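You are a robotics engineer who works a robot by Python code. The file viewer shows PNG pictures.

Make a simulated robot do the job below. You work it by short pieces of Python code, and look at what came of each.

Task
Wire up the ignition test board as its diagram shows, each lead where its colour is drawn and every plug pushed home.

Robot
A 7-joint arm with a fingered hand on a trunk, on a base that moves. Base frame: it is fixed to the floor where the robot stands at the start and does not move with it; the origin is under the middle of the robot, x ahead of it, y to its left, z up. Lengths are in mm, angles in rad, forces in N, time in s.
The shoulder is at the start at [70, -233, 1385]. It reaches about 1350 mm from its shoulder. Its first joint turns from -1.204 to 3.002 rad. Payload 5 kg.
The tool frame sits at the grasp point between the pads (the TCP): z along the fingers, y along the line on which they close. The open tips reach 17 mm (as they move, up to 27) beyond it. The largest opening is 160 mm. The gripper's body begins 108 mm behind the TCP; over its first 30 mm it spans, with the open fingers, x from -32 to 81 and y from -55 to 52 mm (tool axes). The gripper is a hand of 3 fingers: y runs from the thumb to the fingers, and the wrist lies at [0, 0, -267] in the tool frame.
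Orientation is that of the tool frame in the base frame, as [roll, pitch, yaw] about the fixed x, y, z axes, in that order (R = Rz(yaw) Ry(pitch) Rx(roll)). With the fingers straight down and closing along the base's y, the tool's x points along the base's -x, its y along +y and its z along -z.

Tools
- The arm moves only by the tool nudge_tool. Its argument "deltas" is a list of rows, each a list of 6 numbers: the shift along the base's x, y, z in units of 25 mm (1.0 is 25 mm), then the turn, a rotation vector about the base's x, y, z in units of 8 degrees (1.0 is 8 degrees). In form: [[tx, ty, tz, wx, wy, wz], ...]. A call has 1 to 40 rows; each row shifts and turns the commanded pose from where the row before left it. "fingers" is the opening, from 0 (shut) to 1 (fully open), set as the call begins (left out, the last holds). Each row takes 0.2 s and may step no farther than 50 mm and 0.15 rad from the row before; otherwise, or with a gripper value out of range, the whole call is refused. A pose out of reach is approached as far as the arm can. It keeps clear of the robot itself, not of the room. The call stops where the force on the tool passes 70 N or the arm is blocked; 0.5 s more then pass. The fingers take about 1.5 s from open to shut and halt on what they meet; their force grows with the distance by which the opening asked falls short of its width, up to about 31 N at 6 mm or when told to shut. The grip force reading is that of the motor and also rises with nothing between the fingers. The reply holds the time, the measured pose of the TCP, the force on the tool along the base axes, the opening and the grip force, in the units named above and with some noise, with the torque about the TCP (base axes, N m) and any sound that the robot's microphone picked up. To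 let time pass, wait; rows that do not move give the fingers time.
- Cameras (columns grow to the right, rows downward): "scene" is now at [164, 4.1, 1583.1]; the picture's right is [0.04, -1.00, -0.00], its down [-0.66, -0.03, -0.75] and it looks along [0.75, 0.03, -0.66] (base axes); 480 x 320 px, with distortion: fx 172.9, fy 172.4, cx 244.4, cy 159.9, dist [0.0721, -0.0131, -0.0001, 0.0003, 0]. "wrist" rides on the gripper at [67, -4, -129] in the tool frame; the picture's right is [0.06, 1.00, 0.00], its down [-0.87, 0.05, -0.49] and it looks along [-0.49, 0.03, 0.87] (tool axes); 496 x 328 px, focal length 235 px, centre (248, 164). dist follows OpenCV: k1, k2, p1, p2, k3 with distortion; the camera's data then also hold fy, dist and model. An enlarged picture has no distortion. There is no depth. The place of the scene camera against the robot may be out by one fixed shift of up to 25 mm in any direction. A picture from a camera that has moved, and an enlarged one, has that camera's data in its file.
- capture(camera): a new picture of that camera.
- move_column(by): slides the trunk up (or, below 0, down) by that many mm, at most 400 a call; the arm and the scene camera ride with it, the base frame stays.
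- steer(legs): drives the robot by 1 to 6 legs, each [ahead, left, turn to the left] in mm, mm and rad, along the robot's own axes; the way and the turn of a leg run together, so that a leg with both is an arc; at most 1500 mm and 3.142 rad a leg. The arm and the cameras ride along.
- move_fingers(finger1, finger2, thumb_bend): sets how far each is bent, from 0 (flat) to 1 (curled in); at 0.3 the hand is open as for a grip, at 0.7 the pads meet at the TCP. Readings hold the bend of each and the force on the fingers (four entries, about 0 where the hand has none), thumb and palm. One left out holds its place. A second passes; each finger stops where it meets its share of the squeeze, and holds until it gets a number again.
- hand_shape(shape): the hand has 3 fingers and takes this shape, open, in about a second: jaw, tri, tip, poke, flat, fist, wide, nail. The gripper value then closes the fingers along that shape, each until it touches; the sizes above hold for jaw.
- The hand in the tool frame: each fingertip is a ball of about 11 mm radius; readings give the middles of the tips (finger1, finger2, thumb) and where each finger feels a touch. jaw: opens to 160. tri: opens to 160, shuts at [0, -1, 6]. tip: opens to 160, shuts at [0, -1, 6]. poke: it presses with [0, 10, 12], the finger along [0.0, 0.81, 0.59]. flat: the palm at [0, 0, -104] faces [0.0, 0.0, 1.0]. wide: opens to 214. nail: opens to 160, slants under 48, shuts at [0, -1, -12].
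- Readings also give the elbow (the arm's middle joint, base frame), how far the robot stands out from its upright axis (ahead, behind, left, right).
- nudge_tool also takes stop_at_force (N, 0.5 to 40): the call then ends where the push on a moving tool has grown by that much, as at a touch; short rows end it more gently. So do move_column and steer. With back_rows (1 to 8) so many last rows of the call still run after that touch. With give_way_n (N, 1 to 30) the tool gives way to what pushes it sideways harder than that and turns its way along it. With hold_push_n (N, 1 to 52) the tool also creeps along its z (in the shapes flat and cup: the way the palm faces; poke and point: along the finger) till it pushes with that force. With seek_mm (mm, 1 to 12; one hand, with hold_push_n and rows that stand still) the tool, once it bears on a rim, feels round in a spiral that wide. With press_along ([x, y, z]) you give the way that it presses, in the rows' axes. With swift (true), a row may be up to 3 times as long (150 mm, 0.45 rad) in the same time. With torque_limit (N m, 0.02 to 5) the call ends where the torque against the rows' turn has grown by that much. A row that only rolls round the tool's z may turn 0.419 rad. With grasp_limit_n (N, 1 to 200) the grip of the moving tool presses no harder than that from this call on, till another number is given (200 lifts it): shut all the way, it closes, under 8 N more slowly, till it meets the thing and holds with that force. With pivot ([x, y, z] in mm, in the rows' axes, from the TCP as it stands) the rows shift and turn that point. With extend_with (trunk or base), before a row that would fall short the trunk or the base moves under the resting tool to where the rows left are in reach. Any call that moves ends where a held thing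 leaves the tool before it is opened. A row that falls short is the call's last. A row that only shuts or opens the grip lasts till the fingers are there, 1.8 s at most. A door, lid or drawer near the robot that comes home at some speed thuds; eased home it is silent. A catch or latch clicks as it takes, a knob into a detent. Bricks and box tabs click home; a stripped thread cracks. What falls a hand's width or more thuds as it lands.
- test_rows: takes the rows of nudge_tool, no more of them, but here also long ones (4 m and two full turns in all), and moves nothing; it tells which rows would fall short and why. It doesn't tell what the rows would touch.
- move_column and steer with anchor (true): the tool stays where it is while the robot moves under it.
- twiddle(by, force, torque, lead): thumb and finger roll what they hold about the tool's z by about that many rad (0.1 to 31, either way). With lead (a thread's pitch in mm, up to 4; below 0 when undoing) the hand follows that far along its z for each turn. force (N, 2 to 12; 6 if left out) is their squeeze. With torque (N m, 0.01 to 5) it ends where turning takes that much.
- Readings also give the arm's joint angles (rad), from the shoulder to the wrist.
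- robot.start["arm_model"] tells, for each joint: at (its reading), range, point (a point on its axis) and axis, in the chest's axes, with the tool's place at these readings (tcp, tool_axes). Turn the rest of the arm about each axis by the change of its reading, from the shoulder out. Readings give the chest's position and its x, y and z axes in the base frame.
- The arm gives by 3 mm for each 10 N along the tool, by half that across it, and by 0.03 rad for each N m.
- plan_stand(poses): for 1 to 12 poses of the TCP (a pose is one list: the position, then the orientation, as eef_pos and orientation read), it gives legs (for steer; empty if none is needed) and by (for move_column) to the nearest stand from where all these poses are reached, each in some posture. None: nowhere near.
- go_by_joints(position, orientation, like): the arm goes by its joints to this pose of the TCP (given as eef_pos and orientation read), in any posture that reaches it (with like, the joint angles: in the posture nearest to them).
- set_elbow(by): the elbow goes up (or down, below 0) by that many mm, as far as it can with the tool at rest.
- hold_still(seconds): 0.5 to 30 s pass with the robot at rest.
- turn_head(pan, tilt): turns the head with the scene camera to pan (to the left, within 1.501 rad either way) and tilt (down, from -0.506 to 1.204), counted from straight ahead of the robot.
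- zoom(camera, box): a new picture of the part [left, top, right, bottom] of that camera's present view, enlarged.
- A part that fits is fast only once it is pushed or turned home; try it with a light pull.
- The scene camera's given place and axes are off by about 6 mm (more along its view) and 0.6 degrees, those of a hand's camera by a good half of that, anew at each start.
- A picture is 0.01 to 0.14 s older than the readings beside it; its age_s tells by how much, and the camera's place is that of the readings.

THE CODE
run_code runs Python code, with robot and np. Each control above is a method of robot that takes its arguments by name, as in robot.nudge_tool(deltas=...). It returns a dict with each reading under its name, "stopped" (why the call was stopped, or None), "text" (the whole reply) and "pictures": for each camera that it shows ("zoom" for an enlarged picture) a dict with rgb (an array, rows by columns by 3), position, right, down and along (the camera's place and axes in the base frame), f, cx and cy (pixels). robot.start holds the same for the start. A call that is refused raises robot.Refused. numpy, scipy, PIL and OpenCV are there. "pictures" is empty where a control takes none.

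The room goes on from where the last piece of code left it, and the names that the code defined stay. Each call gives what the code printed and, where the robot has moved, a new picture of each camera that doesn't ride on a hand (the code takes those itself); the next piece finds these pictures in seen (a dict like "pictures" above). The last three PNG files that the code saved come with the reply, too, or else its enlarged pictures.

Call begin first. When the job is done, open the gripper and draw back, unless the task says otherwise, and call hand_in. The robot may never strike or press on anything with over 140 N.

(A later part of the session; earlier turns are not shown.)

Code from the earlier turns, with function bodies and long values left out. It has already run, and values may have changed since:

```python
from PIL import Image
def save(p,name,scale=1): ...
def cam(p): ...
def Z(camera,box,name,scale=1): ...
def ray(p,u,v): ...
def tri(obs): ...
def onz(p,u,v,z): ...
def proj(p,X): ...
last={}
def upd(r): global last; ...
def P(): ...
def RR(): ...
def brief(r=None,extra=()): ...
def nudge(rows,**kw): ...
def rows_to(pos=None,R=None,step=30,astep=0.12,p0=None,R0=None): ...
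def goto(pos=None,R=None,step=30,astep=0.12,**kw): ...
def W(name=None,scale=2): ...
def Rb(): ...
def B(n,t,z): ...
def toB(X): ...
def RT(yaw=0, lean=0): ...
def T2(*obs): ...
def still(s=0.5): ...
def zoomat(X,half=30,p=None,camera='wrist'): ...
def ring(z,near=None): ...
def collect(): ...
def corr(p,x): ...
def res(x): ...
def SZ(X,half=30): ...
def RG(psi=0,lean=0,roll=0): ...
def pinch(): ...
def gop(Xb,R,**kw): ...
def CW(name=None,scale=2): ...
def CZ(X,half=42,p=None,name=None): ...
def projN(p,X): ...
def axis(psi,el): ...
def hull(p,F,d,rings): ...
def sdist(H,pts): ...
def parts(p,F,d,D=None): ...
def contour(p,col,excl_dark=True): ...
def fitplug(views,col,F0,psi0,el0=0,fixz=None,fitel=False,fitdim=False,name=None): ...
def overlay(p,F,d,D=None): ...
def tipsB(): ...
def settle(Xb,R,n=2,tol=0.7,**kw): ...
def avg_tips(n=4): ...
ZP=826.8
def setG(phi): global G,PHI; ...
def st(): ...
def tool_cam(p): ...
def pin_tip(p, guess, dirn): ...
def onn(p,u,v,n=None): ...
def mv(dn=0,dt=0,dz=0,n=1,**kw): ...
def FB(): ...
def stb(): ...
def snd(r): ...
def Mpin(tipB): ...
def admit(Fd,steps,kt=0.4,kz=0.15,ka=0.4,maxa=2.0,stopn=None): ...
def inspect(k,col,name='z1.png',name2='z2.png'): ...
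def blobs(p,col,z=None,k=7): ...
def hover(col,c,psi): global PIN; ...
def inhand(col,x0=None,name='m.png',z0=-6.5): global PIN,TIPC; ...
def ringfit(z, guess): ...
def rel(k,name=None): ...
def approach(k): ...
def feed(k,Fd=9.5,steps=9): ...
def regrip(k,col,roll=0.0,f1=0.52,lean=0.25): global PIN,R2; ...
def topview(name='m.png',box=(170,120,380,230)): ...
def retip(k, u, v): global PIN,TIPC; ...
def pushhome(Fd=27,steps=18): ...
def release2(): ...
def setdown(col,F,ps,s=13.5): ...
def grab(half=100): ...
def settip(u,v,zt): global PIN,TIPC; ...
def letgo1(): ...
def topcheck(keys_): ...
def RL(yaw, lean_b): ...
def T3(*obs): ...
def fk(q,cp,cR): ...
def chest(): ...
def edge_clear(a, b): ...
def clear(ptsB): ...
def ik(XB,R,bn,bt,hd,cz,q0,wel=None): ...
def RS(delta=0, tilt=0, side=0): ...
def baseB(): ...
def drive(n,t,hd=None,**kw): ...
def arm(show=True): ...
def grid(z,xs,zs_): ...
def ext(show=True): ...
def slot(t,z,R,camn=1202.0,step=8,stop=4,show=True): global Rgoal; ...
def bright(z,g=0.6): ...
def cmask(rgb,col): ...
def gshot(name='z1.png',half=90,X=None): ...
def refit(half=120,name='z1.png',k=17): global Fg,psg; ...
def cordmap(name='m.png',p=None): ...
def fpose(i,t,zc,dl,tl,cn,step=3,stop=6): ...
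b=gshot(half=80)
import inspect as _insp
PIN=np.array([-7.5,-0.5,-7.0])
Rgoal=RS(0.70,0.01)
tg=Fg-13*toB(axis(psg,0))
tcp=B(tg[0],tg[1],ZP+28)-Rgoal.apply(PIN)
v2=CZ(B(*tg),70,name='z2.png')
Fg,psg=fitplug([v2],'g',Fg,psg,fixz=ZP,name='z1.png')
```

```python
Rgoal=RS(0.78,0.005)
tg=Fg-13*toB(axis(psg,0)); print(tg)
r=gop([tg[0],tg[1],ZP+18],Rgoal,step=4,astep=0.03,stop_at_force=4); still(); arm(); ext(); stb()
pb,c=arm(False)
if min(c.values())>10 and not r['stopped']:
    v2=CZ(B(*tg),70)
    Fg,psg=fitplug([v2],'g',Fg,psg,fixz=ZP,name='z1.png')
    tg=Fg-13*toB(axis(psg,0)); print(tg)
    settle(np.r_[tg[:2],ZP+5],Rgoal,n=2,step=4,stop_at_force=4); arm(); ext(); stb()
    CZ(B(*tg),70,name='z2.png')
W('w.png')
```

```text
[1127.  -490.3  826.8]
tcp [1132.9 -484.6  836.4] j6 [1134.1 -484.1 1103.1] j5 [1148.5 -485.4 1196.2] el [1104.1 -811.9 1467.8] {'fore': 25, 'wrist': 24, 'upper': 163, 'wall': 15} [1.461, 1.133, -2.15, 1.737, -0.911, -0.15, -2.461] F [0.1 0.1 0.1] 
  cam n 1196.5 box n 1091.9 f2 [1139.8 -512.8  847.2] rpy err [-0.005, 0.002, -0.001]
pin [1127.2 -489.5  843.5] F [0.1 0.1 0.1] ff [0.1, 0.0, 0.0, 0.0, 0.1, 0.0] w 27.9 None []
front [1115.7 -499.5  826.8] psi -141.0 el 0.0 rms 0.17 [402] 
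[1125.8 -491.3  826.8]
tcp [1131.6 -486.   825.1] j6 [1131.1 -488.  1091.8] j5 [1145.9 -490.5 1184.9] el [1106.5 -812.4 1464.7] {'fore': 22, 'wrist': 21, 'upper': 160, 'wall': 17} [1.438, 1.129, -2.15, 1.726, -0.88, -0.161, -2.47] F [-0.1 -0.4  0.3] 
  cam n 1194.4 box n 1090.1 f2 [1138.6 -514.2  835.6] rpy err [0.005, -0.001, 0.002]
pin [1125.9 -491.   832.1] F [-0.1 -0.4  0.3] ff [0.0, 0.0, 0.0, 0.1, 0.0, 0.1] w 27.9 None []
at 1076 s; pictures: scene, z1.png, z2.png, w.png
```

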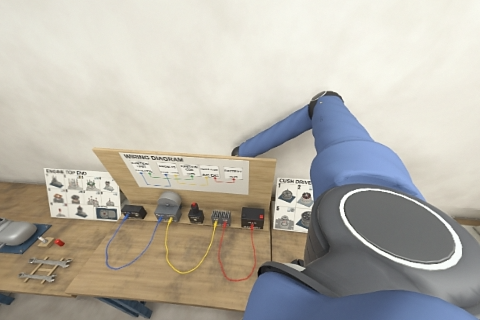

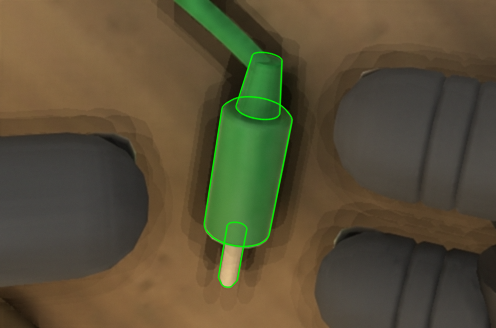

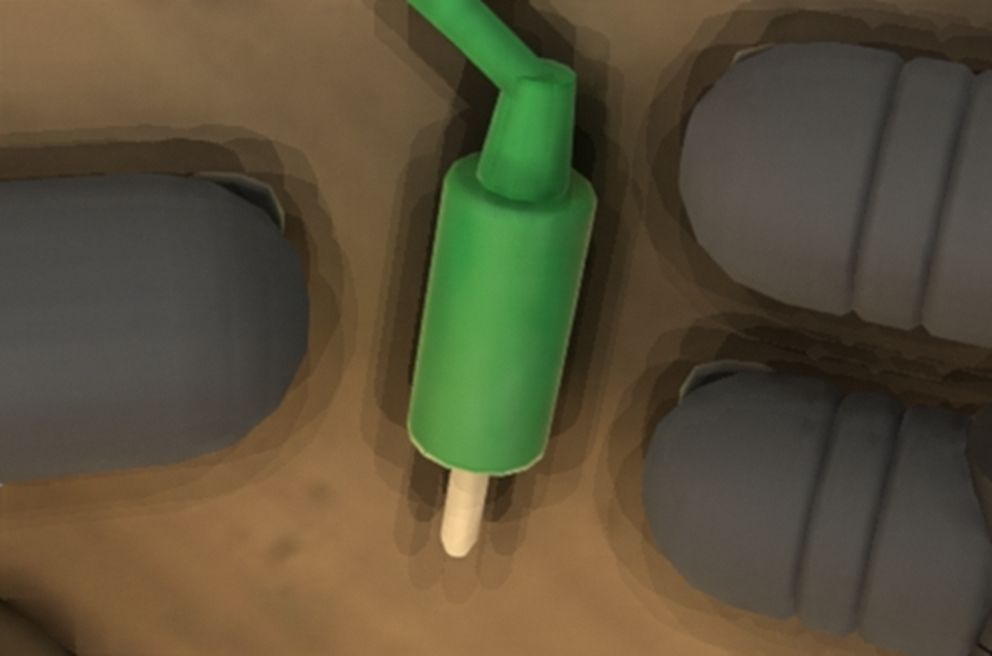

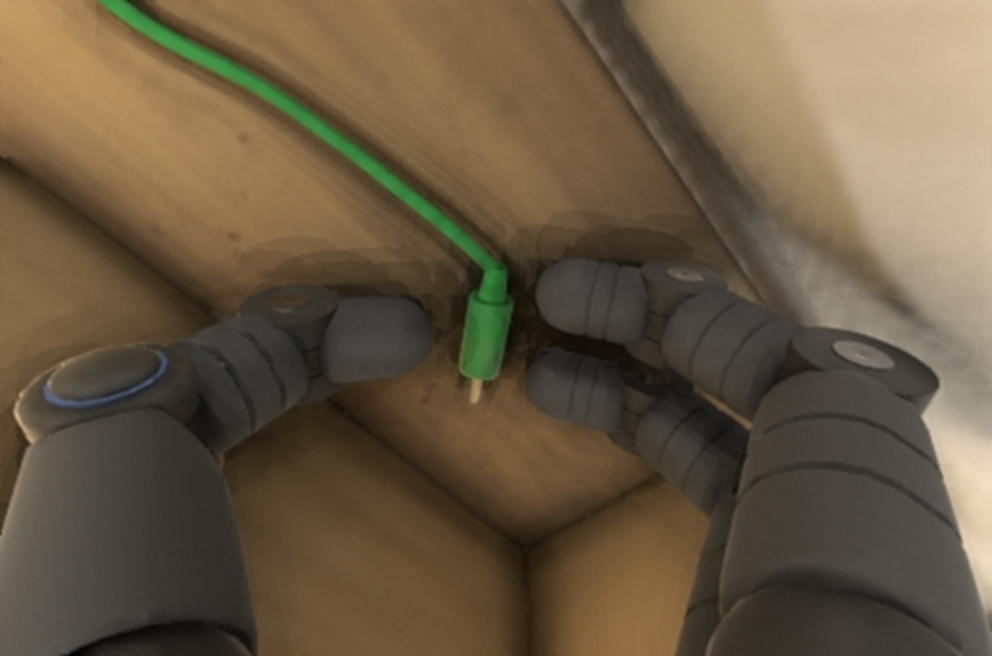

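```python
mv(0,0,-2,stop_at_force=4)
grab(70); arm(); ext(); stb()
```

```text
[1126.5 -490.4  825.7] F [-0.27, -0.27, 2.3] ff [1.0, 0.7, 0.1, 0.1, 0.8, 0.1] touch [[14.6, 19.3, -1.0], [-15.6, 18.8, -1.9], [0.4, -25.9, -0.3]] tips [[14.5, 23.7, -12.2], [-14.6, 24.7, -12.1], [0.2, -25.7, -13.7]] w 28.3 None
[1126.9 -490.7  825.8] F [0.91, 0.39, 2.71] ff [2.8, 3.6, 0.0, 0.0, 5.1, 0.0] touch [[14.5, 5.7, -7.2], [-14.8, 8.3, -6.9], [-1.5, -6.9, -9.7]] tips [[15.4, 11.3, -12.0], [-14.8, 13.8, -11.4], [0.5, -15.7, -14.2]] w 6.4 None
[1123.3 -491.3  837.6] F [-0.23, 0.07, -0.42] ff [2.0, 2.4, 0.1, 0.0, 4.6, 0.0] touch [[14.8, 2.9, -9.4], [-15.5, 5.1, -9.7], [-1.2, -7.3, -10.0]] tips [[15.4, 11.3, -12.0], [-14.8, 13.8, -11.4], [0.6, -15.9, -12.4]] w 5.5 None
tcp [1128.9 -486.3  830.6] j6 [1128.2 -488.6 1097.3] j5 [1143.2 -491.1 1190.3] el [1103.6 -821.  1463. ] {'fore': 20, 'wrist': 18, 'upper': 159, 'wall': 20} [1.442, 1.134, -2.143, 1.735, -0.89, -0.164, -2.468] F [-0.2  0.1 -0.4] 
  cam n 1191.5 box n 1087.4 f2 [1128.2 -506.6  841.9] rpy err [0.007, -0.002, 0.003]
pin [1123.3 -491.3  837.6] F [-0.2  0.1 -0.4] ff [2.0, 2.4, 0.1, 0.0, 4.6, 0.0] w 5.5 None []
at 1083 s; pictures: scene, m.png
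```

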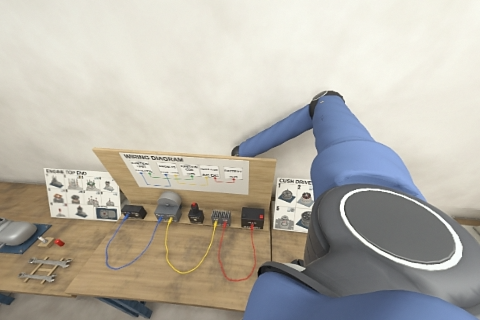

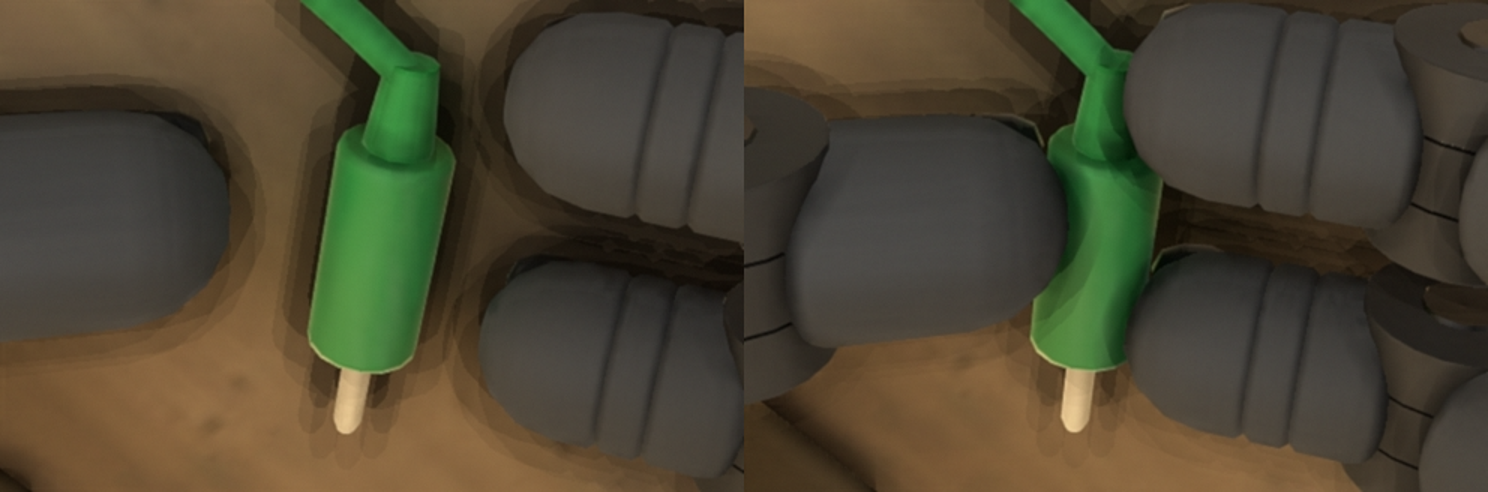

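```python
nudge([[0]*6]*2,fingers=0,grasp_limit_n=8); stb()
Rgoal=RS(0.70,0.01)
for z in [860,900,950,1000,1060]:
    r=goto(B(1128,-487,z),Rgoal,step=6,astep=0.03,stop_at_force=4); 
    pb,c=arm(); ext()
    if r['stopped'] or min(c.values())<10: break
still(); stb(); W('w.png')
```

```text
pin [1123.3 -491.3  837.6] F [-0.1  0.1 -0.2] ff [2.8, 3.3, 0.0, 0.1, 6.4, 0.0] w 5.6 None []
tcp [1129.9 -486.   859. ] j6 [1132.7 -487.  1125.7] j5 [1147.3 -488.9 1218.8] el [1102.  -831.3 1474.1] {'fore': 28, 'wrist': 23, 'upper': 169, 'wall': 16} [1.473, 1.161, -2.115, 1.766, -0.953, -0.147, -2.375] F [0.2 0.5 0.5] 
  cam n 1198.5 box n 1087.4 f2 [1127.6 -506.1  870.4] rpy err [-0.0, 0.003, -0.004]
tcp [1127.  -486.   901.7] j6 [1130.2 -487.  1168.4] j5 [1144.4 -488.5 1261.5] el [1099.8 -850.9 1489.3] {'fore': 35, 'wrist': 20, 'upper': 184, 'wall': 19} [1.524, 1.196, -2.087, 1.822, -1.03, -0.141, -2.354] F [ 0.1 -0.   1. ] 
  cam n 1195.6 box n 1084.5 f2 [1124.6 -506.1  913.1] rpy err [-0.0, 0.003, -0.004]
tcp [1129.4 -489.3  948.7] j6 [1130.3 -490.4 1215.4] j5 [1142.9 -491.6 1308.8] el [1098. -867. 1507.] {'fore': 59, 'wrist': 20, 'upper': 201, 'wall': 20} [1.588, 1.234, -2.065, 1.871, -1.11, -0.131, -2.347] F [ 0.3 -0.2 -0.7] 
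  cam n 1196.4 box n 1086.2 f2 [1127.1 -509.5  960.1] rpy err [0.002, -0.004, 0.006]
tcp [1128.1 -485.9 1001.4] j6 [1131.  -485.4 1268.1] j5 [1140.7 -485.6 1361.8] el [1094.7 -877.8 1522.2] {'fore': 99, 'wrist': 28, 'upper': 215, 'wall': 22} [1.648, 1.258, -2.019, 1.911, -1.215, -0.093, -2.314] F [-0.7 -0.4 -0.8] 
  cam n 1197.0 box n 1086.0 f2 [1125.8 -505.9 1013. ] rpy err [-0.008, 0.004, -0.002]
tcp [1127.3 -486.  1057.9] j6 [1129.  -487.7 1324.6] j5 [1135.1 -488.5 1418.7] el [1087.1 -896.9 1536.8] {'fore': 148, 'wrist': 64, 'upper': 229, 'wall': 28} [1.714, 1.29, -1.972, 1.958, -1.309, -0.059, -2.292] F [ 0.5  0.2 -1.2] 
  cam n 1195.7 box n 1084.7 f2 [1124.9 -506.1 1069.2] rpy err [0.005, 0.003, -0.003]
pin [1121.4 -490.3 1065. ] F [ 0.3 -0.1 -0.2] ff [2.7, 3.2, 0.0, 0.1, 6.5, 0.0] w 5.5 None []
at 1096 s; pictures: scene, w.png
```

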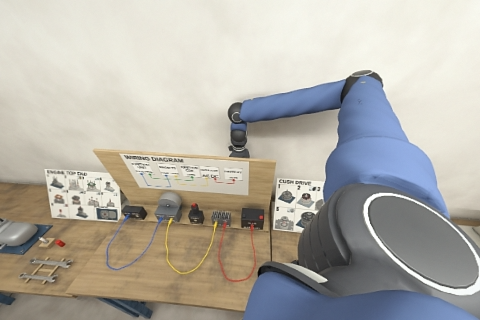

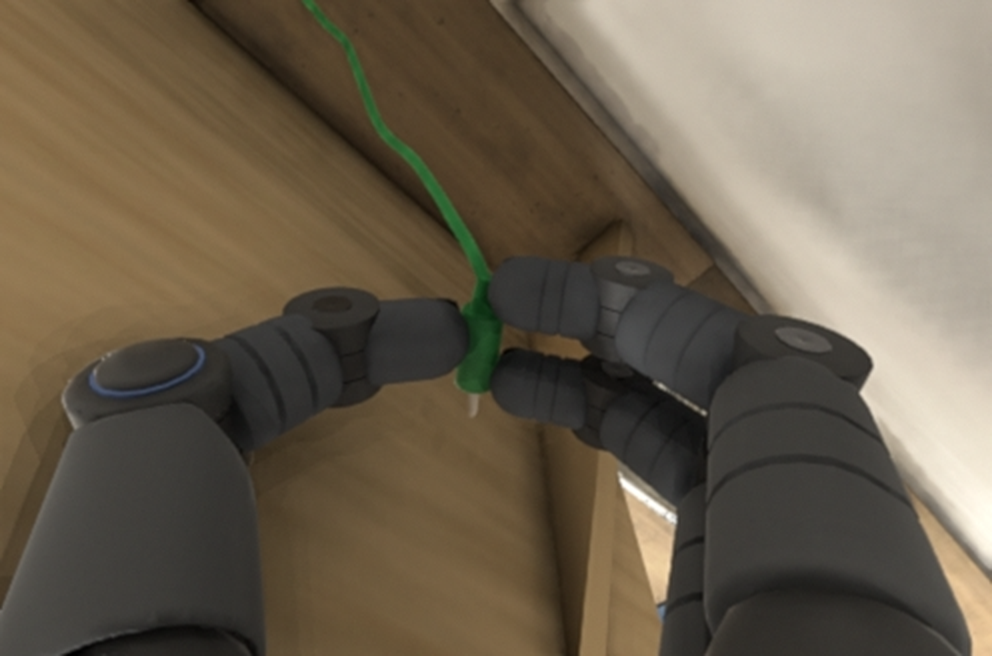

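```python
for z,t,sd in [(1110,-470,0.12),(1160,-450,0.25),(1220,-425,0.4),(1290,-400,0.55),(1350,-385,0.7)]:
    Rgoal=RS(0.70,0.01,sd)
    r=goto(B(1124,t,z),Rgoal,step=6,astep=0.03,stop_at_force=4); 
    pb,c=arm(); ext()
    if r['stopped'] or min(c.values())<10: break
still(); stb(); W('w.png')
```

```text
tcp [1123.1 -470.8 1111.5] j6 [1124.2 -502.3 1376.3] j5 [1126.8 -513.5 1469.9] el [1074.  -928.  1540.1] {'fore': 194, 'wrist': 108, 'upper': 232, 'wall': 36} [1.758, 1.354, -1.902, 2.016, -1.306, -0.024, -2.297] F [-1.2 -0.3 -0.2] 
  cam n 1190.5 box n 1079.9 f2 [1120.7 -492.1 1120.5] rpy err [-0.005, -0.005, 0.001]
tcp [1123.7 -451.4 1160.8] j6 [1124.2 -518.8 1418.9] j5 [1122.9 -542.6 1510. ] el [1058.9 -959.3 1539.5] {'fore': 233, 'wrist': 148, 'upper': 232, 'wall': 40} [1.787, 1.419, -1.831, 2.056, -1.264, 0.016, -2.313] F [ 0.5  0.3 -0.1] 
  cam n 1190.9 box n 1080.3 f2 [1121.4 -473.7 1166.9] rpy err [0.003, -0.006, 0.002]
tcp [1125.5 -424.4 1220. ] j6 [1128.2 -529.6 1465.1] j5 [1121.8 -566.4 1551.6] el [1048.2 -984.3 1540.2] {'fore': 243, 'wrist': 193, 'upper': 233, 'wall': 39} [1.81, 1.463, -1.756, 2.075, -1.204, 0.077, -2.307] F [0.9 0.7 0. ] 
  cam n 1194.0 box n 1082.6 f2 [1123.  -447.3 1222.6] rpy err [0.002, 0.004, -0.003]
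tcp [1123.3 -400.4 1288.9] j6 [1125.5 -540.6 1515.8] j5 [1113.5 -589.5 1595.4] el [ 1036.2 -1001.2  1540.6] {'fore': 244, 'wrist': 242, 'upper': 234, 'wall': 41} [1.838, 1.499, -1.67, 2.096, -1.155, 0.136, -2.286] F [-0.7 -0.6 -0.9] 
  cam n 1191.9 box n 1080.4 f2 [1120.8 -423.5 1288.1] rpy err [-0.001, 0.004, -0.002]
tcp [1124.5 -381.6 1349.9] j6 [1125.1 -553.  1554.2] j5 [1108.5 -612.6 1625.3] el [ 1024.6 -1018.5  1540.5] {'fore': 245, 'wrist': 279, 'upper': 235, 'wall': 42} [1.854, 1.536, -1.602, 2.112, -1.082, 0.178, -2.269] F [0.1 0.8 0.1] 
  cam n 1191.9 box n 1080.9 f2 [1122.  -404.3 1345.8] rpy err [-0.004, -0.005, -0.002]
pin [1118.4 -389.6 1352.4] F [-0.3  0.3 -0.1] ff [2.6, 3.2, 0.1, 0.0, 6.4, 0.0] w 5.0 None []
at 1113 s; pictures: scene, w.png
```

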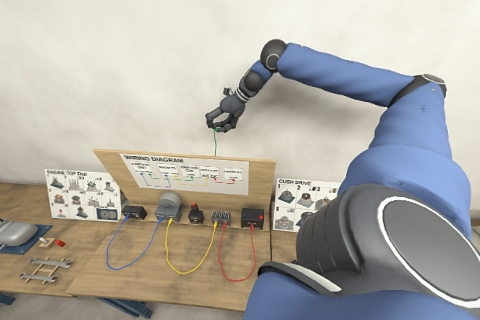

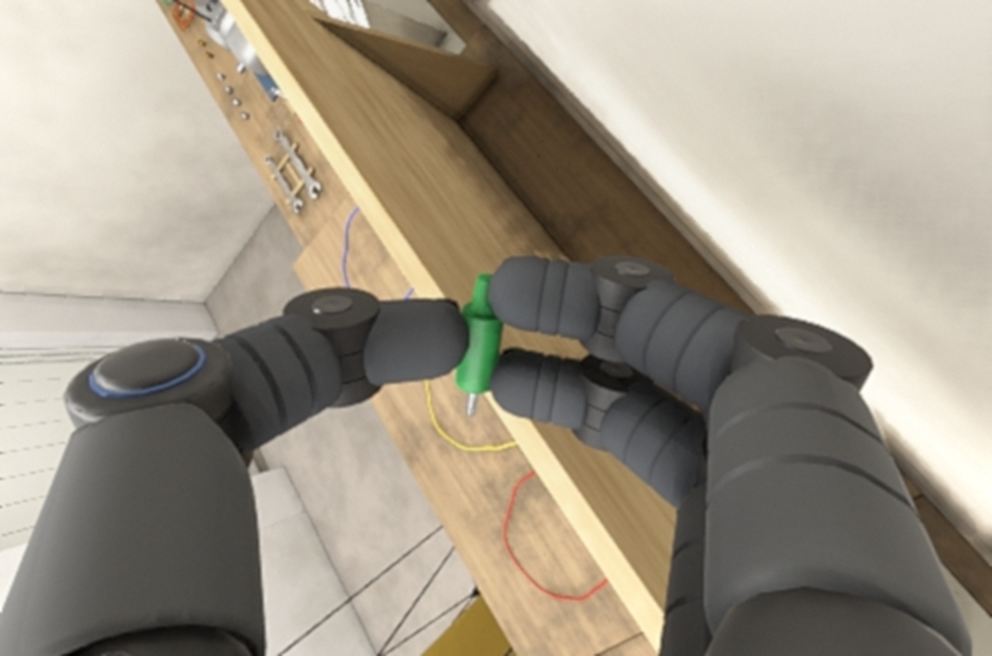

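```python
for sd in [1.0,1.2,1.4]:
    rows=rows_to(B(1120,-340,1880),RS(0.70,0.01,sd),40,0.1)
    print(sd,robot.test_rows(deltas=[[float(x) for x in r_] for r_ in rows])['text'])
print(last['text'])
```

```text
1.0 every row is in reach
fingertips at the last pose, as now bent (base frame): [[1186.0, -119.0, 1889.0], [1167.0, -134.0, 1872.0], [1157.0, -120.0, 1898.0]]
1.2 every row is in reach
fingertips at the last pose, as now bent (base frame): [[1186.0, -120.0, 1887.0], [1166.0, -132.0, 1868.0], [1158.0, -123.0, 1897.0]]
1.4 every row is in reach
fingertips at the last pose, as now bent (base frame): [[1186.0, -121.0, 1885.0], [1165.0, -129.0, 1864.0], [1158.0, -126.0, 1895.0]]
time_s: 1112.3
eef_pos: [1177.7, -152.3, 1349.8]
orientation: [-2.57, -0.42, 0.769]
ft_force: [0.4, -0.6, 0.9]
mean force: [-0.38, 0.27, -0.14]
wrist_torque: [0.03, -0.04, -0.01]
width: 5.0
grasp_force: 7.8
shape: nail
bend: [0.74, 0.73, 0.59]
finger forces: [2.6, 3.2, 0.1, 0.0, 6.4, 0.0]
fingertips: [[15.4, 11.3, -12.0], [-14.8, 13.8, -11.4], [-0.3, -14.7, -12.6]]
touch: [[15.1, 3.3, -8.2], [-14.8, 4.4, -8.7], [-1.4, -6.3, -10.2]]
joint angles: [1.854, 1.536, -1.602, 2.112, -1.082, 0.178, -2.269]
elbow: [1205.4, -796.3, 1540.5]
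trunk travel left (down, up): [-914.0, 26.0]
robot x, y, heading: [446.2, -541.4, 1.097]
stands out: [705.0, 280.0, 280.0, 886.0]
chest position: [454.4, -543.2, 1524.6]
chest axes: [[0.4595, 0.8882, -0.0024], [-0.8882, 0.4595, 0.0062], [0.0066, -0.0007, 1.0]]
head pan, tilt: [-0.799, 0.7]
at 1114 s; pictures: scene
```

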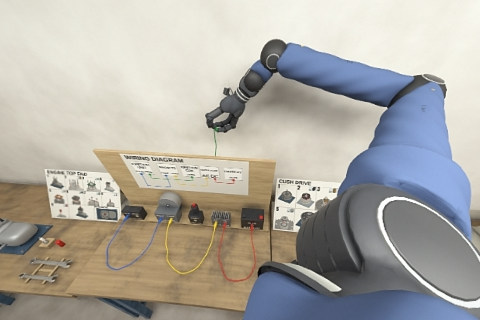

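```python
upd(robot.turn_head(pan=-0.8,tilt=0.1))
for z,t,sd in [(1450,-375,0.8),(1560,-365,0.9),(1670,-355,1.0)]:
    Rgoal=RS(0.70,0.01,sd)
    r=goto(B(1122,t,z),Rgoal,step=8,astep=0.03,stop_at_force=5); 
    pb,c=arm(); ext()
    if r['stopped'] or min(c.values())<10: break
still(); stb(); W('w.png')
```

```text
tcp [1121.4 -378.2 1450.3] j6 [1123.3 -569.6 1636. ] j5 [1098.5 -635.7 1698.5] el [ 1023.2 -1020.5  1542.7] {'fore': 247, 'wrist': 360, 'upper': 237, 'wall': 44} [1.904, 1.536, -1.471, 2.094, -1.126, 0.272, -2.215] F [-0.1  0.1 -0.3] 
  cam n 1190.0 box n 1078.6 f2 [1118.9 -400.4 1444. ] rpy err [-0.005, 0.004, 0.002]
tcp [1123.1 -363.9 1559.2] j6 [1124.2 -574.9 1722.4] j5 [1093.5 -647.4 1774.2] el [ 1034.6 -1005.4  1560.6] {'fore': 264, 'wrist': 446, 'upper': 254, 'wall': 43} [1.953, 1.492, -1.346, 2.039, -1.157, 0.337, -2.164] F [-0.1  0.4  0.1] 
  cam n 1190.7 box n 1079.7 f2 [1120.6 -385.3 1550.4] rpy err [0.009, -0.0, 0.001]
tcp [1122.2 -356.4 1670.2] j6 [1122.2 -580.7 1814.5] j5 [1086.3 -656.8 1856.9] el [1046.8 -981.6 1591.7] {'fore': 295, 'wrist': 537, 'upper': 281, 'wall': 45} [2.152, 1.419, -1.381, 1.946, -1.206, 0.396, -2.107] F [ 0.3 -0.8 -0.3] 
  cam n 1189.4 box n 1077.9 f2 [1119.5 -376.9 1659.6] rpy err [-0.004, 0.0, -0.008]
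pin [1116.4 -364.9 1670.9] F [ 0.1 -0.1 -0.5] ff [2.4, 3.2, 0.0, 0.0, 6.2, 0.0] w 5.0 None []
at 1130 s; pictures: scene, w.png
```

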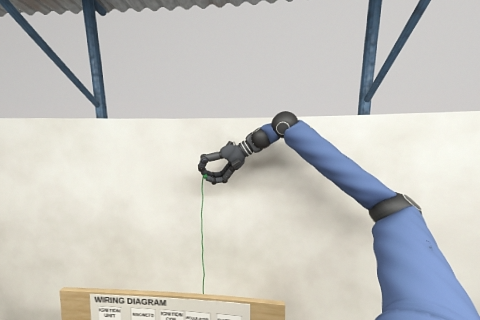

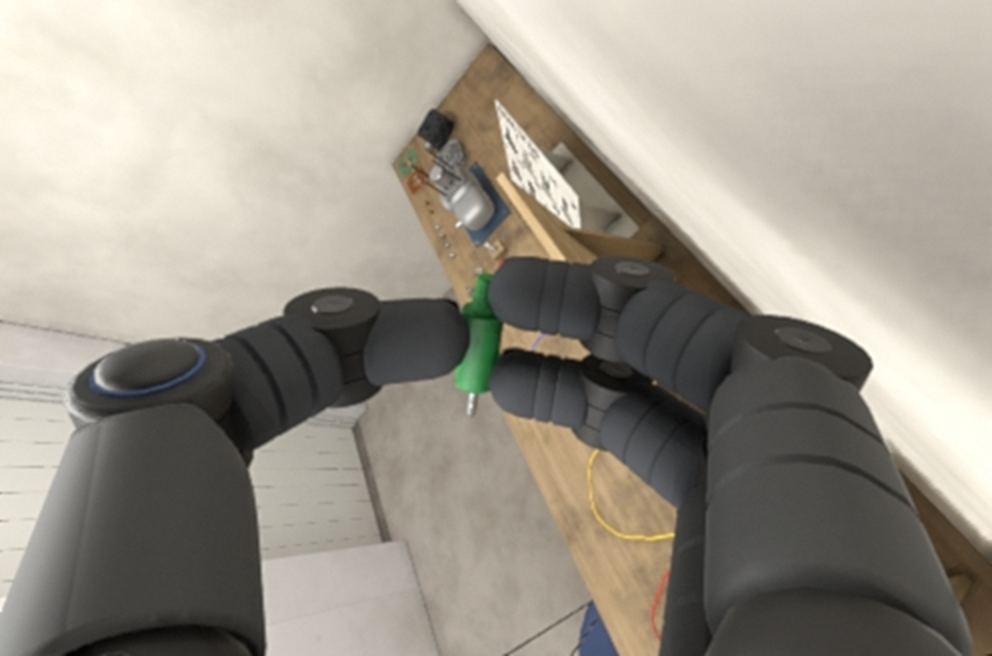

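```python
for z,t,sd in [(1770,-348,1.1),(1880,-340,1.2)]:
    Rgoal=RS(0.70,0.01,sd)
    r=goto(B(1118,t,z),Rgoal,step=8,astep=0.03,stop_at_force=5); 
    pb,c=arm(); ext()
    if r['stopped'] or min(c.values())<10: break
still(1.5); stb()
z=robot.zoom(camera='scene',box=[130,220,280,320])['pictures']['zoom']; save(z,'z1.png',2)
```

```text
tcp [1117.1 -346.  1767.4] j6 [1117.6 -583.8 1888.2] j5 [1080.2 -663.9 1920.8] el [1052.6 -952.7 1616.5] {'fore': 319, 'wrist': 610, 'upper': 302, 'wall': 49} [2.189, 1.347, -1.29, 1.855, -1.223, 0.417, -2.086] F [ 1.4  0.2 -0.7] 
  cam n 1184.5 box n 1073.8 f2 [1114.7 -365.3 1754.8] rpy err [-0.003, -0.007, 0.005]
tcp [1120.1 -339.2 1882.9] j6 [1120.4 -588.4 1977.7] j5 [1081.4 -671.1 2001. ] el [1056.4 -921.3 1668.7] {'fore': 372, 'wrist': 700, 'upper': 341, 'wall': 47} [2.297, 1.25, -1.281, 1.705, -1.236, 0.435, -2.07] F [-0.1  0.1 -0.7] 
  cam n 1187.5 box n 1076.2 f2 [1117.5 -357.  1868.3] rpy err [0.004, 0.0, -0.001]
pin [1113.6 -348.6 1882.1] F [ 0.  -0.3 -0.1] ff [2.1, 3.1, 0.1, 0.1, 6.1, 0.0] w 5.0 None []
at 1142 s; pictures: scene, z1.png
```

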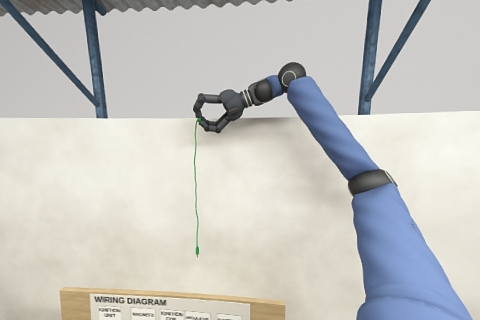

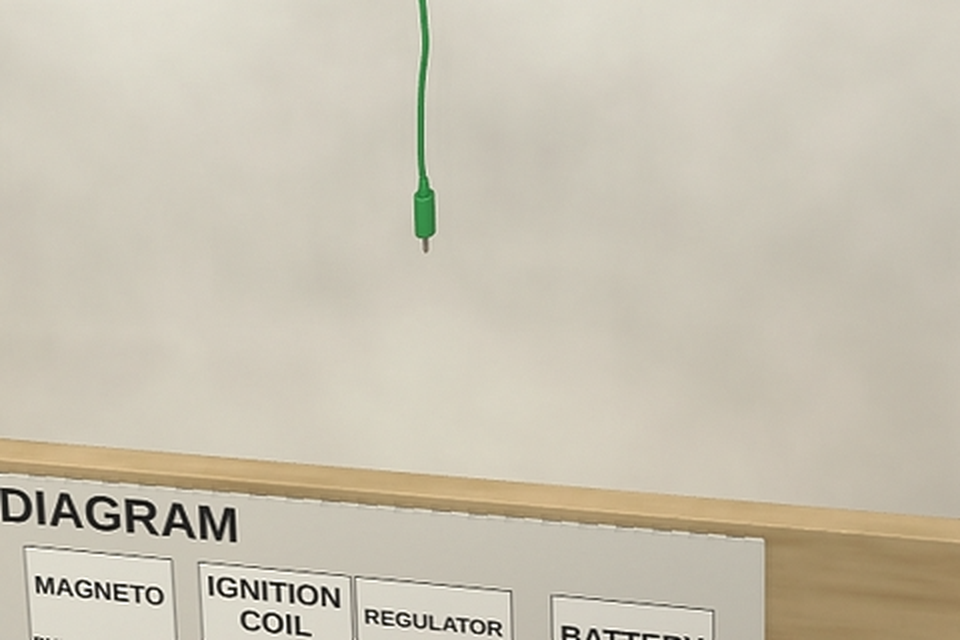

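```python
p=z
d=np.array(p['along'])+np.array(p['right'])*(426/2-p['cx'])/p['f']+np.array(p['down'])*(252/2-p['cy'])/p['f']
o=toB(p['position']); d=toB(d); print('tip',o+d*(1135-o[0])/d[0], p['rgb'].shape)
for n_ in [1000,880,780]:
    r=goto(B(n_,-330,1880),Rgoal,step=8,astep=0.03,stop_at_force=5); 
    pb,c=arm()
    if r['stopped']: break
still(1.0); stb()
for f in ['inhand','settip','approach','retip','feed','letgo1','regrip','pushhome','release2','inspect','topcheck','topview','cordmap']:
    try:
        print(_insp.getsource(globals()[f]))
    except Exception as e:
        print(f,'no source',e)
```

```text
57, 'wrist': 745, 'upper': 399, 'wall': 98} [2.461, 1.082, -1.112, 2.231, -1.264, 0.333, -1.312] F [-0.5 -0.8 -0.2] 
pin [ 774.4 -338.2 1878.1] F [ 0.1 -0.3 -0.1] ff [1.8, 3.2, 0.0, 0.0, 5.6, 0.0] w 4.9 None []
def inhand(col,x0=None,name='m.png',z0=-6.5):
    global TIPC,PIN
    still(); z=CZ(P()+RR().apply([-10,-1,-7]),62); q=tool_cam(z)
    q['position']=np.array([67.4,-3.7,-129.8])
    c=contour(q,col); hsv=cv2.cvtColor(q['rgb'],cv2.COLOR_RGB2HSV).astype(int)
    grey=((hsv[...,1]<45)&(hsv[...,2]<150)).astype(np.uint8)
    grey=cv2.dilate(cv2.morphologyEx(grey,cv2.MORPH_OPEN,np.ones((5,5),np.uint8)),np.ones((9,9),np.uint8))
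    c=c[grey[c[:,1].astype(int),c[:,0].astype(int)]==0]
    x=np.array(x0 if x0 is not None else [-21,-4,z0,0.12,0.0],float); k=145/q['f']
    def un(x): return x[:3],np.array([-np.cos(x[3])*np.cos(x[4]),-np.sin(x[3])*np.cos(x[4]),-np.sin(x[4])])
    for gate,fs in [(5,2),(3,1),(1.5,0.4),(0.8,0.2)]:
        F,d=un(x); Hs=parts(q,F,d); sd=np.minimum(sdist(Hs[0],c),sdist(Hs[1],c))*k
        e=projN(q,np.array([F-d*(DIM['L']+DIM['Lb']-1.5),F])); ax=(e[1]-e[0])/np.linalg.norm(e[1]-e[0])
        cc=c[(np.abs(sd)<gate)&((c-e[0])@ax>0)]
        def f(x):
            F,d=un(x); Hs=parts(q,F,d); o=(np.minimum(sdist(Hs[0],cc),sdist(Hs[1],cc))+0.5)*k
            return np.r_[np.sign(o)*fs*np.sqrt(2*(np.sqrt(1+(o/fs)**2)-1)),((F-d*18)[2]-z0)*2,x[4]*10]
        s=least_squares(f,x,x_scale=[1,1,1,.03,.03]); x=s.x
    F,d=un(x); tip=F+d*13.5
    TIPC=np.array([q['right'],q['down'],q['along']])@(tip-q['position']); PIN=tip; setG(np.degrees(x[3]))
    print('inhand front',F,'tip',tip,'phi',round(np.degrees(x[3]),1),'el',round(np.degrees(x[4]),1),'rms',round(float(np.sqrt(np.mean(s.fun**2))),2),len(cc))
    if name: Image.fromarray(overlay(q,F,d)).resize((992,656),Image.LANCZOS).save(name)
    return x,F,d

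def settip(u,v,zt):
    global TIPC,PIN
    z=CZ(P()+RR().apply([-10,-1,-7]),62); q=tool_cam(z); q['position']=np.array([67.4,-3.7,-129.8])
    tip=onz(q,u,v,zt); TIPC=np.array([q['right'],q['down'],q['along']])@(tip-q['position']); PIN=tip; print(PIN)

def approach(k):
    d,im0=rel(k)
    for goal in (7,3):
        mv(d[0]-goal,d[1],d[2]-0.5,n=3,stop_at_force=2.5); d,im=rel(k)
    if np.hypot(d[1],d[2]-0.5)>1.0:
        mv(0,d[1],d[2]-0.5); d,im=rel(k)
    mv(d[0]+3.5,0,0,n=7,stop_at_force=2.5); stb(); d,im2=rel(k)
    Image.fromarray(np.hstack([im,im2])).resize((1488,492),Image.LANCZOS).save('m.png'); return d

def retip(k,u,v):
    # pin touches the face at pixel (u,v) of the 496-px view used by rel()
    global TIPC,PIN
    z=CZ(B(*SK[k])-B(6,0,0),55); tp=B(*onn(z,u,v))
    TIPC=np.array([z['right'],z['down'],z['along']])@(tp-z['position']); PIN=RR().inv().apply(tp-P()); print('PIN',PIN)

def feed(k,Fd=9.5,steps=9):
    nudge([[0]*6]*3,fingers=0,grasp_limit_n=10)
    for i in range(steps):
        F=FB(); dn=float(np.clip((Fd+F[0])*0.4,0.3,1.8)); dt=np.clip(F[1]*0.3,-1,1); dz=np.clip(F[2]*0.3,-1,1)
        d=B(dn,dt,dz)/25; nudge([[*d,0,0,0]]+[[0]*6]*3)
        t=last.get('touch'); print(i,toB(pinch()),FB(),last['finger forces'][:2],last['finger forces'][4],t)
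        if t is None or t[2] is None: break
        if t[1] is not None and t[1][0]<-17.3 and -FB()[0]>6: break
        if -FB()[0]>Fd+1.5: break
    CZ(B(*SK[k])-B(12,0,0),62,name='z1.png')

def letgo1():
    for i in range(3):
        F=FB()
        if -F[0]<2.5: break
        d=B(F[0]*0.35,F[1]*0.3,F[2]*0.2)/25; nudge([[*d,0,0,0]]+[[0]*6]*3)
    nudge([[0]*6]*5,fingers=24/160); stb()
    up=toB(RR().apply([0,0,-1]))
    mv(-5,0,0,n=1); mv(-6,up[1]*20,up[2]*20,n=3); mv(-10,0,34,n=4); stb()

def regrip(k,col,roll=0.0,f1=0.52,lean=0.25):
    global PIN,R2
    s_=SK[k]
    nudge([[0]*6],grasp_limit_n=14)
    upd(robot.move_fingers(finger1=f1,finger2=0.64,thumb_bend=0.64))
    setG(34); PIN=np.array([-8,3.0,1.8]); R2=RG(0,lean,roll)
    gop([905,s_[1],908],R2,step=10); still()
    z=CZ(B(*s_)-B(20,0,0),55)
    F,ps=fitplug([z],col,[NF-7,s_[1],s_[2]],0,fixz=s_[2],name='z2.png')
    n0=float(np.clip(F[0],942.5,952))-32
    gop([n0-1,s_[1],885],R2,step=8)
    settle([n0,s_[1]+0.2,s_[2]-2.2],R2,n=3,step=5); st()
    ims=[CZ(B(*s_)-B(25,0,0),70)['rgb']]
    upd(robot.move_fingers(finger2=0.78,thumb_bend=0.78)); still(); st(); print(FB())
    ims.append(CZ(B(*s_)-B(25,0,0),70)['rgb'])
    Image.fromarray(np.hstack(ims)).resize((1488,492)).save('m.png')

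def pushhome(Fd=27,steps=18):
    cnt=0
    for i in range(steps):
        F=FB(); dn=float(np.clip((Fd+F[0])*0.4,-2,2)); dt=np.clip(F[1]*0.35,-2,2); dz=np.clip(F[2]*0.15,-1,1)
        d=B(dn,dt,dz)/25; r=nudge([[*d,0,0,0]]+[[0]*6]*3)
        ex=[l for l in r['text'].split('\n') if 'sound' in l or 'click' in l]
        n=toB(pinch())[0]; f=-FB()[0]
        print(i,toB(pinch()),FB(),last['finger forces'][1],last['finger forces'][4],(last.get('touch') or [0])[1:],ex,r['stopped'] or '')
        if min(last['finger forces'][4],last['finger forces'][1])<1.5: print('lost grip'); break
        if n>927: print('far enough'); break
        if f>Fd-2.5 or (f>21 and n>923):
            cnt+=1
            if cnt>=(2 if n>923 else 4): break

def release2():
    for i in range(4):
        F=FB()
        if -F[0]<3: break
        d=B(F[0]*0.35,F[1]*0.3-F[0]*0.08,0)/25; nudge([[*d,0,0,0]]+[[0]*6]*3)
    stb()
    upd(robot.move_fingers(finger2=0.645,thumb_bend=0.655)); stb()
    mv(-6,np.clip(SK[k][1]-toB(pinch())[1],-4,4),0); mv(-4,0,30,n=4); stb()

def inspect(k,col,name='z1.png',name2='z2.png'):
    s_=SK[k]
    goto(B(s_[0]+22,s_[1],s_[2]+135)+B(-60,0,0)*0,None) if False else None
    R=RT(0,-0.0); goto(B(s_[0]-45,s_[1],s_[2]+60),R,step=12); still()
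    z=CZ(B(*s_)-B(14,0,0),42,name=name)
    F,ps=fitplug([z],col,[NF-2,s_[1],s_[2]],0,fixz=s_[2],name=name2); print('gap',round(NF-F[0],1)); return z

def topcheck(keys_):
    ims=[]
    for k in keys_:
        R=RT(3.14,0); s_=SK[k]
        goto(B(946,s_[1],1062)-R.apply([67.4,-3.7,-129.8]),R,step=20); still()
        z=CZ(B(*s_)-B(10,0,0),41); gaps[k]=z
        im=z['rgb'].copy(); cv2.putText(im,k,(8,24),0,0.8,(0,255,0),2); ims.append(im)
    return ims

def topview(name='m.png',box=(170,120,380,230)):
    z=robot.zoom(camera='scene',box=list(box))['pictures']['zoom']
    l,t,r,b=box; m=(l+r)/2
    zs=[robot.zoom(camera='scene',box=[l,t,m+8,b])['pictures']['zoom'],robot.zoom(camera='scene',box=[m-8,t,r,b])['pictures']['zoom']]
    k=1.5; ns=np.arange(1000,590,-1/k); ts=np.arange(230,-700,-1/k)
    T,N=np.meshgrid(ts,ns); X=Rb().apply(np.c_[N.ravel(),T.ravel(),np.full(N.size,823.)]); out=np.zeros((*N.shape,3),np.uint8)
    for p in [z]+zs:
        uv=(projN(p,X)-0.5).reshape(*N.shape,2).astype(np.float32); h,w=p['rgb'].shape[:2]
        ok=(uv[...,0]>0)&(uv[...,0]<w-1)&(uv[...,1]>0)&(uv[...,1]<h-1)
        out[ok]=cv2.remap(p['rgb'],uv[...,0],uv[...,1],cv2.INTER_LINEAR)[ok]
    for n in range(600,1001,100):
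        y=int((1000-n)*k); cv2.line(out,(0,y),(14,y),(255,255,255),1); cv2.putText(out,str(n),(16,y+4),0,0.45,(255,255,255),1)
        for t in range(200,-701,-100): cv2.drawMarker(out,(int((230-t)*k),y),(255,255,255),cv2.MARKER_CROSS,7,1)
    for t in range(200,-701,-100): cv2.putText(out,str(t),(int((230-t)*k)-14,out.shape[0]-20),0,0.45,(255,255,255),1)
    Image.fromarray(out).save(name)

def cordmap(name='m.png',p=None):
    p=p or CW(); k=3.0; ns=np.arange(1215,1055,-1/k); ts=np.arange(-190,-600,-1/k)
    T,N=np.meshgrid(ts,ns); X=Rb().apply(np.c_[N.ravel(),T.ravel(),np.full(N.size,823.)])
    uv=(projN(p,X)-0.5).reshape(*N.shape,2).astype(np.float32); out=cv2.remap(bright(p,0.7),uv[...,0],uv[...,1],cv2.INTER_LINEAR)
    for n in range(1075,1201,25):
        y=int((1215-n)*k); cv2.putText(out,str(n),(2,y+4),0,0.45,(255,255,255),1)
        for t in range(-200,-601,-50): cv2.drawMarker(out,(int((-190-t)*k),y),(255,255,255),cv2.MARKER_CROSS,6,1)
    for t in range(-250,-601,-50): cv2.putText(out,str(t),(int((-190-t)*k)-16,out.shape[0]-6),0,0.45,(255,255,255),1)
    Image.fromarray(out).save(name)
at 1159 s; pictures: scene
```

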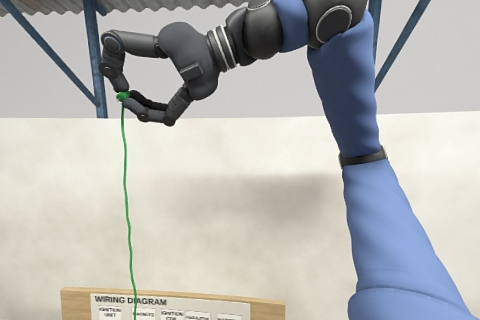

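```python
nudge([[0]*6]*2,fingers=0,grasp_limit_n=8); stb(); arm()
Rgoal=RS(0.4,0.0,0.7)
r=goto(B(790,-330,1560),Rgoal,step=10,astep=0.04,stop_at_force=5); arm(); stb()
ims=[]
for pan,tilt in [(1.45,1.0),(-1.45,1.0),(-0.8,0.7)]:
    r=upd(robot.turn_head(pan=pan,tilt=tilt)); ims.append(robot.capture(camera='scene')['pictures']['scene']['rgb'])
Image.fromarray(np.hstack(ims[:2])).resize((1440,480)).save('m.png'); print(last['stands out'],baseB())
```

```text
pin [ 774.4 -338.2 1878.1] F [ 0.3  0.  -0.2] ff [2.1, 3.2, 0.0, 0.1, 5.7, 0.0] w 4.9 None []
tcp [ 780.5 -330.1 1879.7] j6 [ 780.8 -579.2 1975. ] j5 [ 763.4 -671.4 1983.9] el [1037.5 -876.9 1752.8] {'fore': 456, 'wrist': 743, 'upper': 399, 'wall': 100} [2.457, 1.086, -1.108, 2.236, -1.257, 0.326, -1.307] F [ 0.3  0.  -0.2] 
tcp [ 788.4 -328.6 1590.1] j6 [ 788.2 -509.4 1786.2] j5 [ 769.1 -590.3 1830.6] el [1038.5 -892.8 1737. ] {'fore': 440, 'wrist': 566, 'upper': 390, 'wall': 99} [2.515, 1.133, -1.559, 2.513, -1.182, 0.38, -1.004] F [0.  0.  0.3] 
pin [ 781.3 -335.3 1593.5] F [0.  0.  0.3] ff [2.3, 3.0, 0.0, 0.1, 5.1, 0.0] w 4.8 None []
[535.0, 280.0, 280.0, 812.0] [ 330.6 -618.8    0.9]
at 1181 s; pictures: scene, m.png
```

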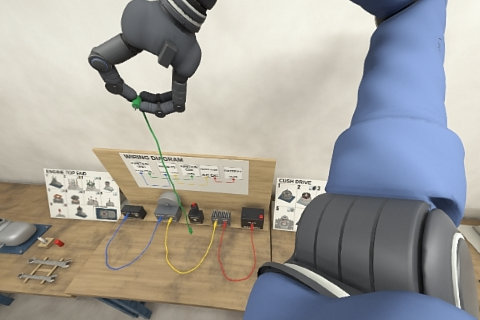

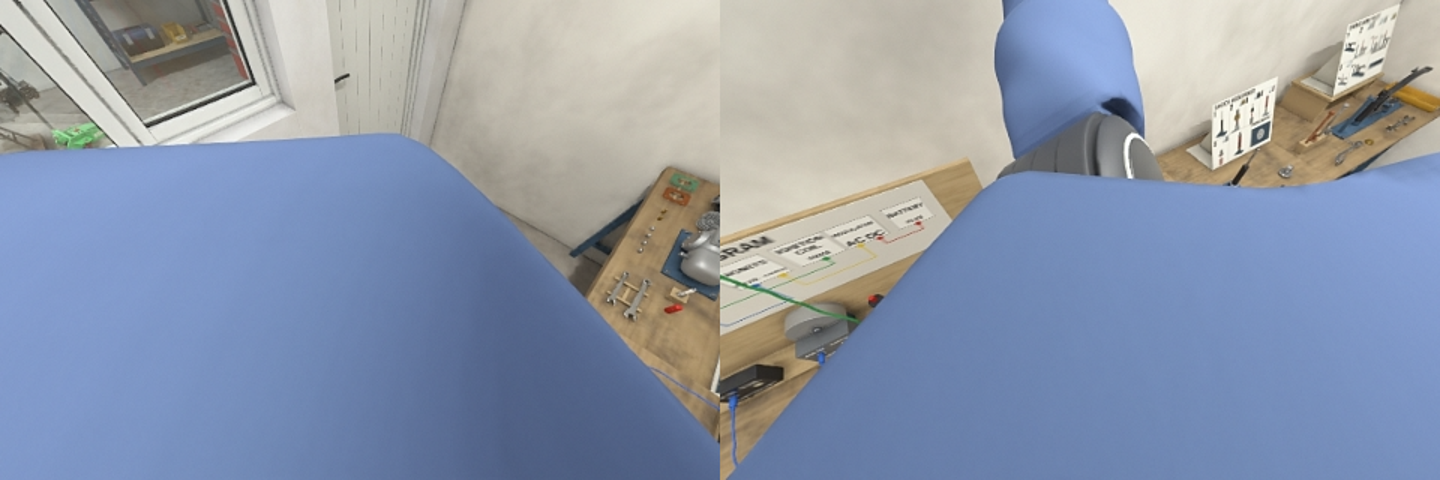

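```python
print(last['text'])
z=CZ(P()+RR().apply([-10,-1,-7]),62,name='z1.png')
drive(130,-560,anchor=True); arm(); stb()
```

```text
time_s: 1181.3
eef_pos: [837.5, -166.7, 1589.7]
orientation: [-2.445, -0.283, 0.524]
ft_force: [-0.5, 0.6, 0.1]
wrist_torque: [0.01, 0.01, 0.0]
width: 4.8
grasp_force: 7.3
shape: nail
bend: [0.74, 0.73, 0.6]
finger forces: [2.5, 3.1, 0.1, 0.1, 5.1, 0.0]
fingertips: [[15.4, 11.3, -12.0], [-14.8, 13.8, -11.4], [-0.3, -14.7, -12.6]]
touch: [[13.1, 2.8, -6.5], [-14.9, 5.5, -9.9], [-0.7, -6.2, -9.8]]
joint angles: [2.513, 1.133, -1.557, 2.515, -1.182, 0.38, -1.002]
elbow: [1194.2, -670.4, 1737.0]
trunk travel left (down, up): [-907.0, 33.0]
robot x, y, heading: [446.2, -541.4, 1.097]
stands out: [535.0, 280.0, 280.0, 812.0]
chest position: [452.4, -543.3, 1516.6]
chest axes: [[0.4595, 0.8882, -0.0023], [-0.8882, 0.4595, 0.005], [0.0055, -0.0003, 1.0]]
head pan, tilt: [-0.799, 0.698]
[128.68, -559.79, 0.9] None
tcp [ 789.8 -326.4 1590.1] j6 [ 791.1 -507.3 1786.1] j5 [ 755.1 -576.9 1838.6] el [ 840.1 -921.8 1620.2] {'fore': 378, 'wrist': 565, 'upper': 368, 'wall': 297} [2.445, 1.396, -1.627, 2.239, -1.347, 0.433, -1.599] F [ 0.5 -0.1  0.1] 
pin [ 782.8 -333.2 1593.5] F [ 0.5 -0.1  0.1] ff [2.4, 3.0, 0.0, 0.1, 5.1, 0.0] w 4.8 None []
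at 1186 s; pictures: scene, z1.png
```

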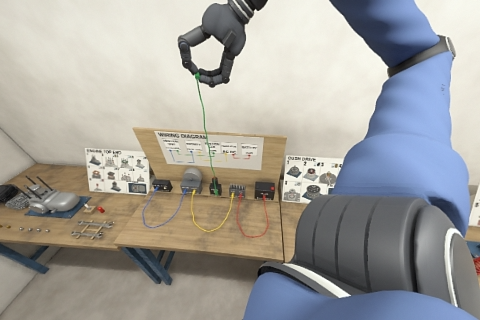

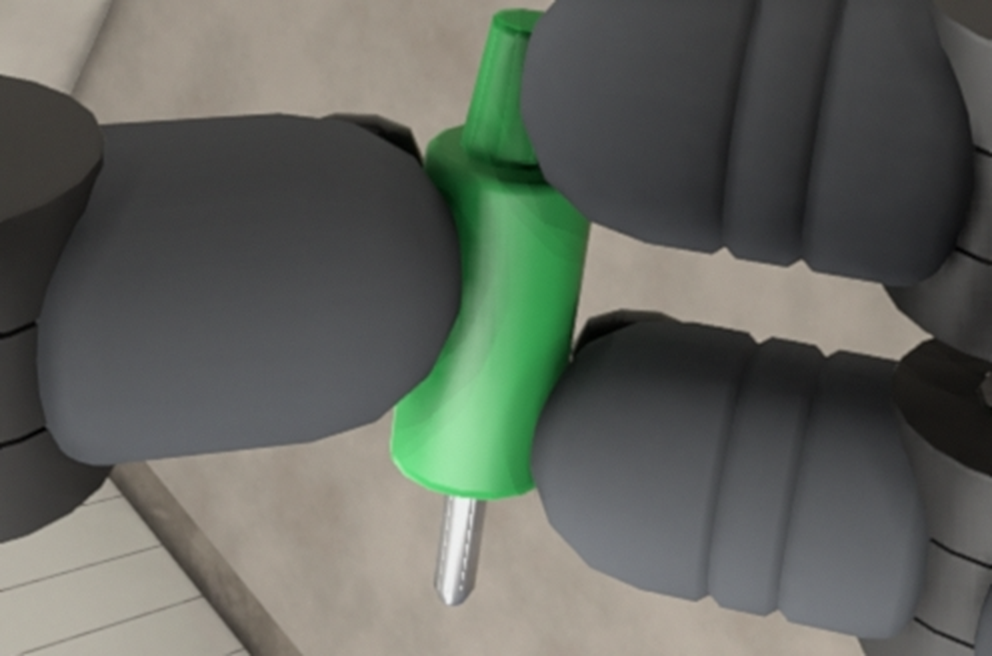

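```python
r=goto(B(790,-300,1470),RS(0.4,0,0.7),step=10,astep=0.05,stop_at_force=5); arm()
r=goto(None,RS(-0.6,0,0.7),astep=0.08); arm()
r=goto(None,RT(np.pi/2,0.7),astep=0.08); arm(); stb()
drive(125,-400,0.55,anchor=True); arm()
r=goto(B(800,-200,1450),RT(1.0,0.7),step=10,astep=0.06,stop_at_force=5); arm(); stb()
upd(robot.turn_head(pan=-0.45,tilt=0.7))
```

```text
tcp [ 792.9 -300.1 1470.4] j6 [ 792.1 -473.4 1673.1] j5 [ 770.1 -539.6 1736.6] el [ 847.6 -919.4 1588.3] {'fore': 346, 'wrist': 465, 'upper': 336, 'wall': 289} [2.255, 1.433, -1.677, 2.332, -1.227, 0.251, -1.581] F [-0.5  0.  -0.7] 
tcp [ 791.8 -300.2 1472.7] j6 [ 793.  -471.8 1676.9] j5 [ 770.7 -537.7 1740.5] el [ 846.9 -919.8 1587.9] {'fore': 346, 'wrist': 467, 'upper': 336, 'wall': 290} [2.279, 1.426, -1.7, 2.327, -1.229, 0.264, -0.574] F [-0.5  0.8 -0.3] 
tcp [ 790.9 -299.5 1471.5] j6 [ 789.8 -471.2 1675.6] j5 [ 767.5 -537.  1739.3] el [ 845.6 -920.5 1589.8] {'fore': 349, 'wrist': 468, 'upper': 339, 'wall': 291} [2.285, 1.422, -1.705, 2.33, -1.23, 0.255, 0.4] F [ 0.4  0.2 -1.2] 
pin [ 791.4 -298.3 1481.7] F [ 0.4  0.2 -1.2] ff [3.2, 2.8, 0.0, 0.0, 5.3, 0.0] w 4.7 None []
[129.65, -396.37, 0.55] None
tcp [ 792.  -304.  1471.1] j6 [ 790.4 -475.4 1675.5] j5 [ 755.4 -536.7 1737.9] el [ 720.4 -934.8 1603.8] {'fore': 434, 'wrist': 468, 'upper': 424, 'wall': 377} [2.056, 1.314, -1.534, 2.292, -1.134, 0.382, 0.201] F [-1.2 -0.6 -0.3] 
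tcp [ 800.4 -203.6 1450.2] j6 [ 706.9 -348.3 1653.8] j5 [ 681.1 -397.2 1730.2] el [ 796.9 -794.7 1680.7] {'fore': 452, 'wrist': 498, 'upper': 442, 'wall': 340} [2.063, 1.007, -1.569, 2.384, -1.264, -0.093, 0.976] F [ 0.5 -0.2 -0.5] 
pin [ 801.4 -202.8 1460.4] F [ 0.5 -0.2 -0.5] ff [3.0, 2.6, 0.1, 0.0, 5.3, 0.1] w 4.7 None []
at 1215 s; pictures: scene
```

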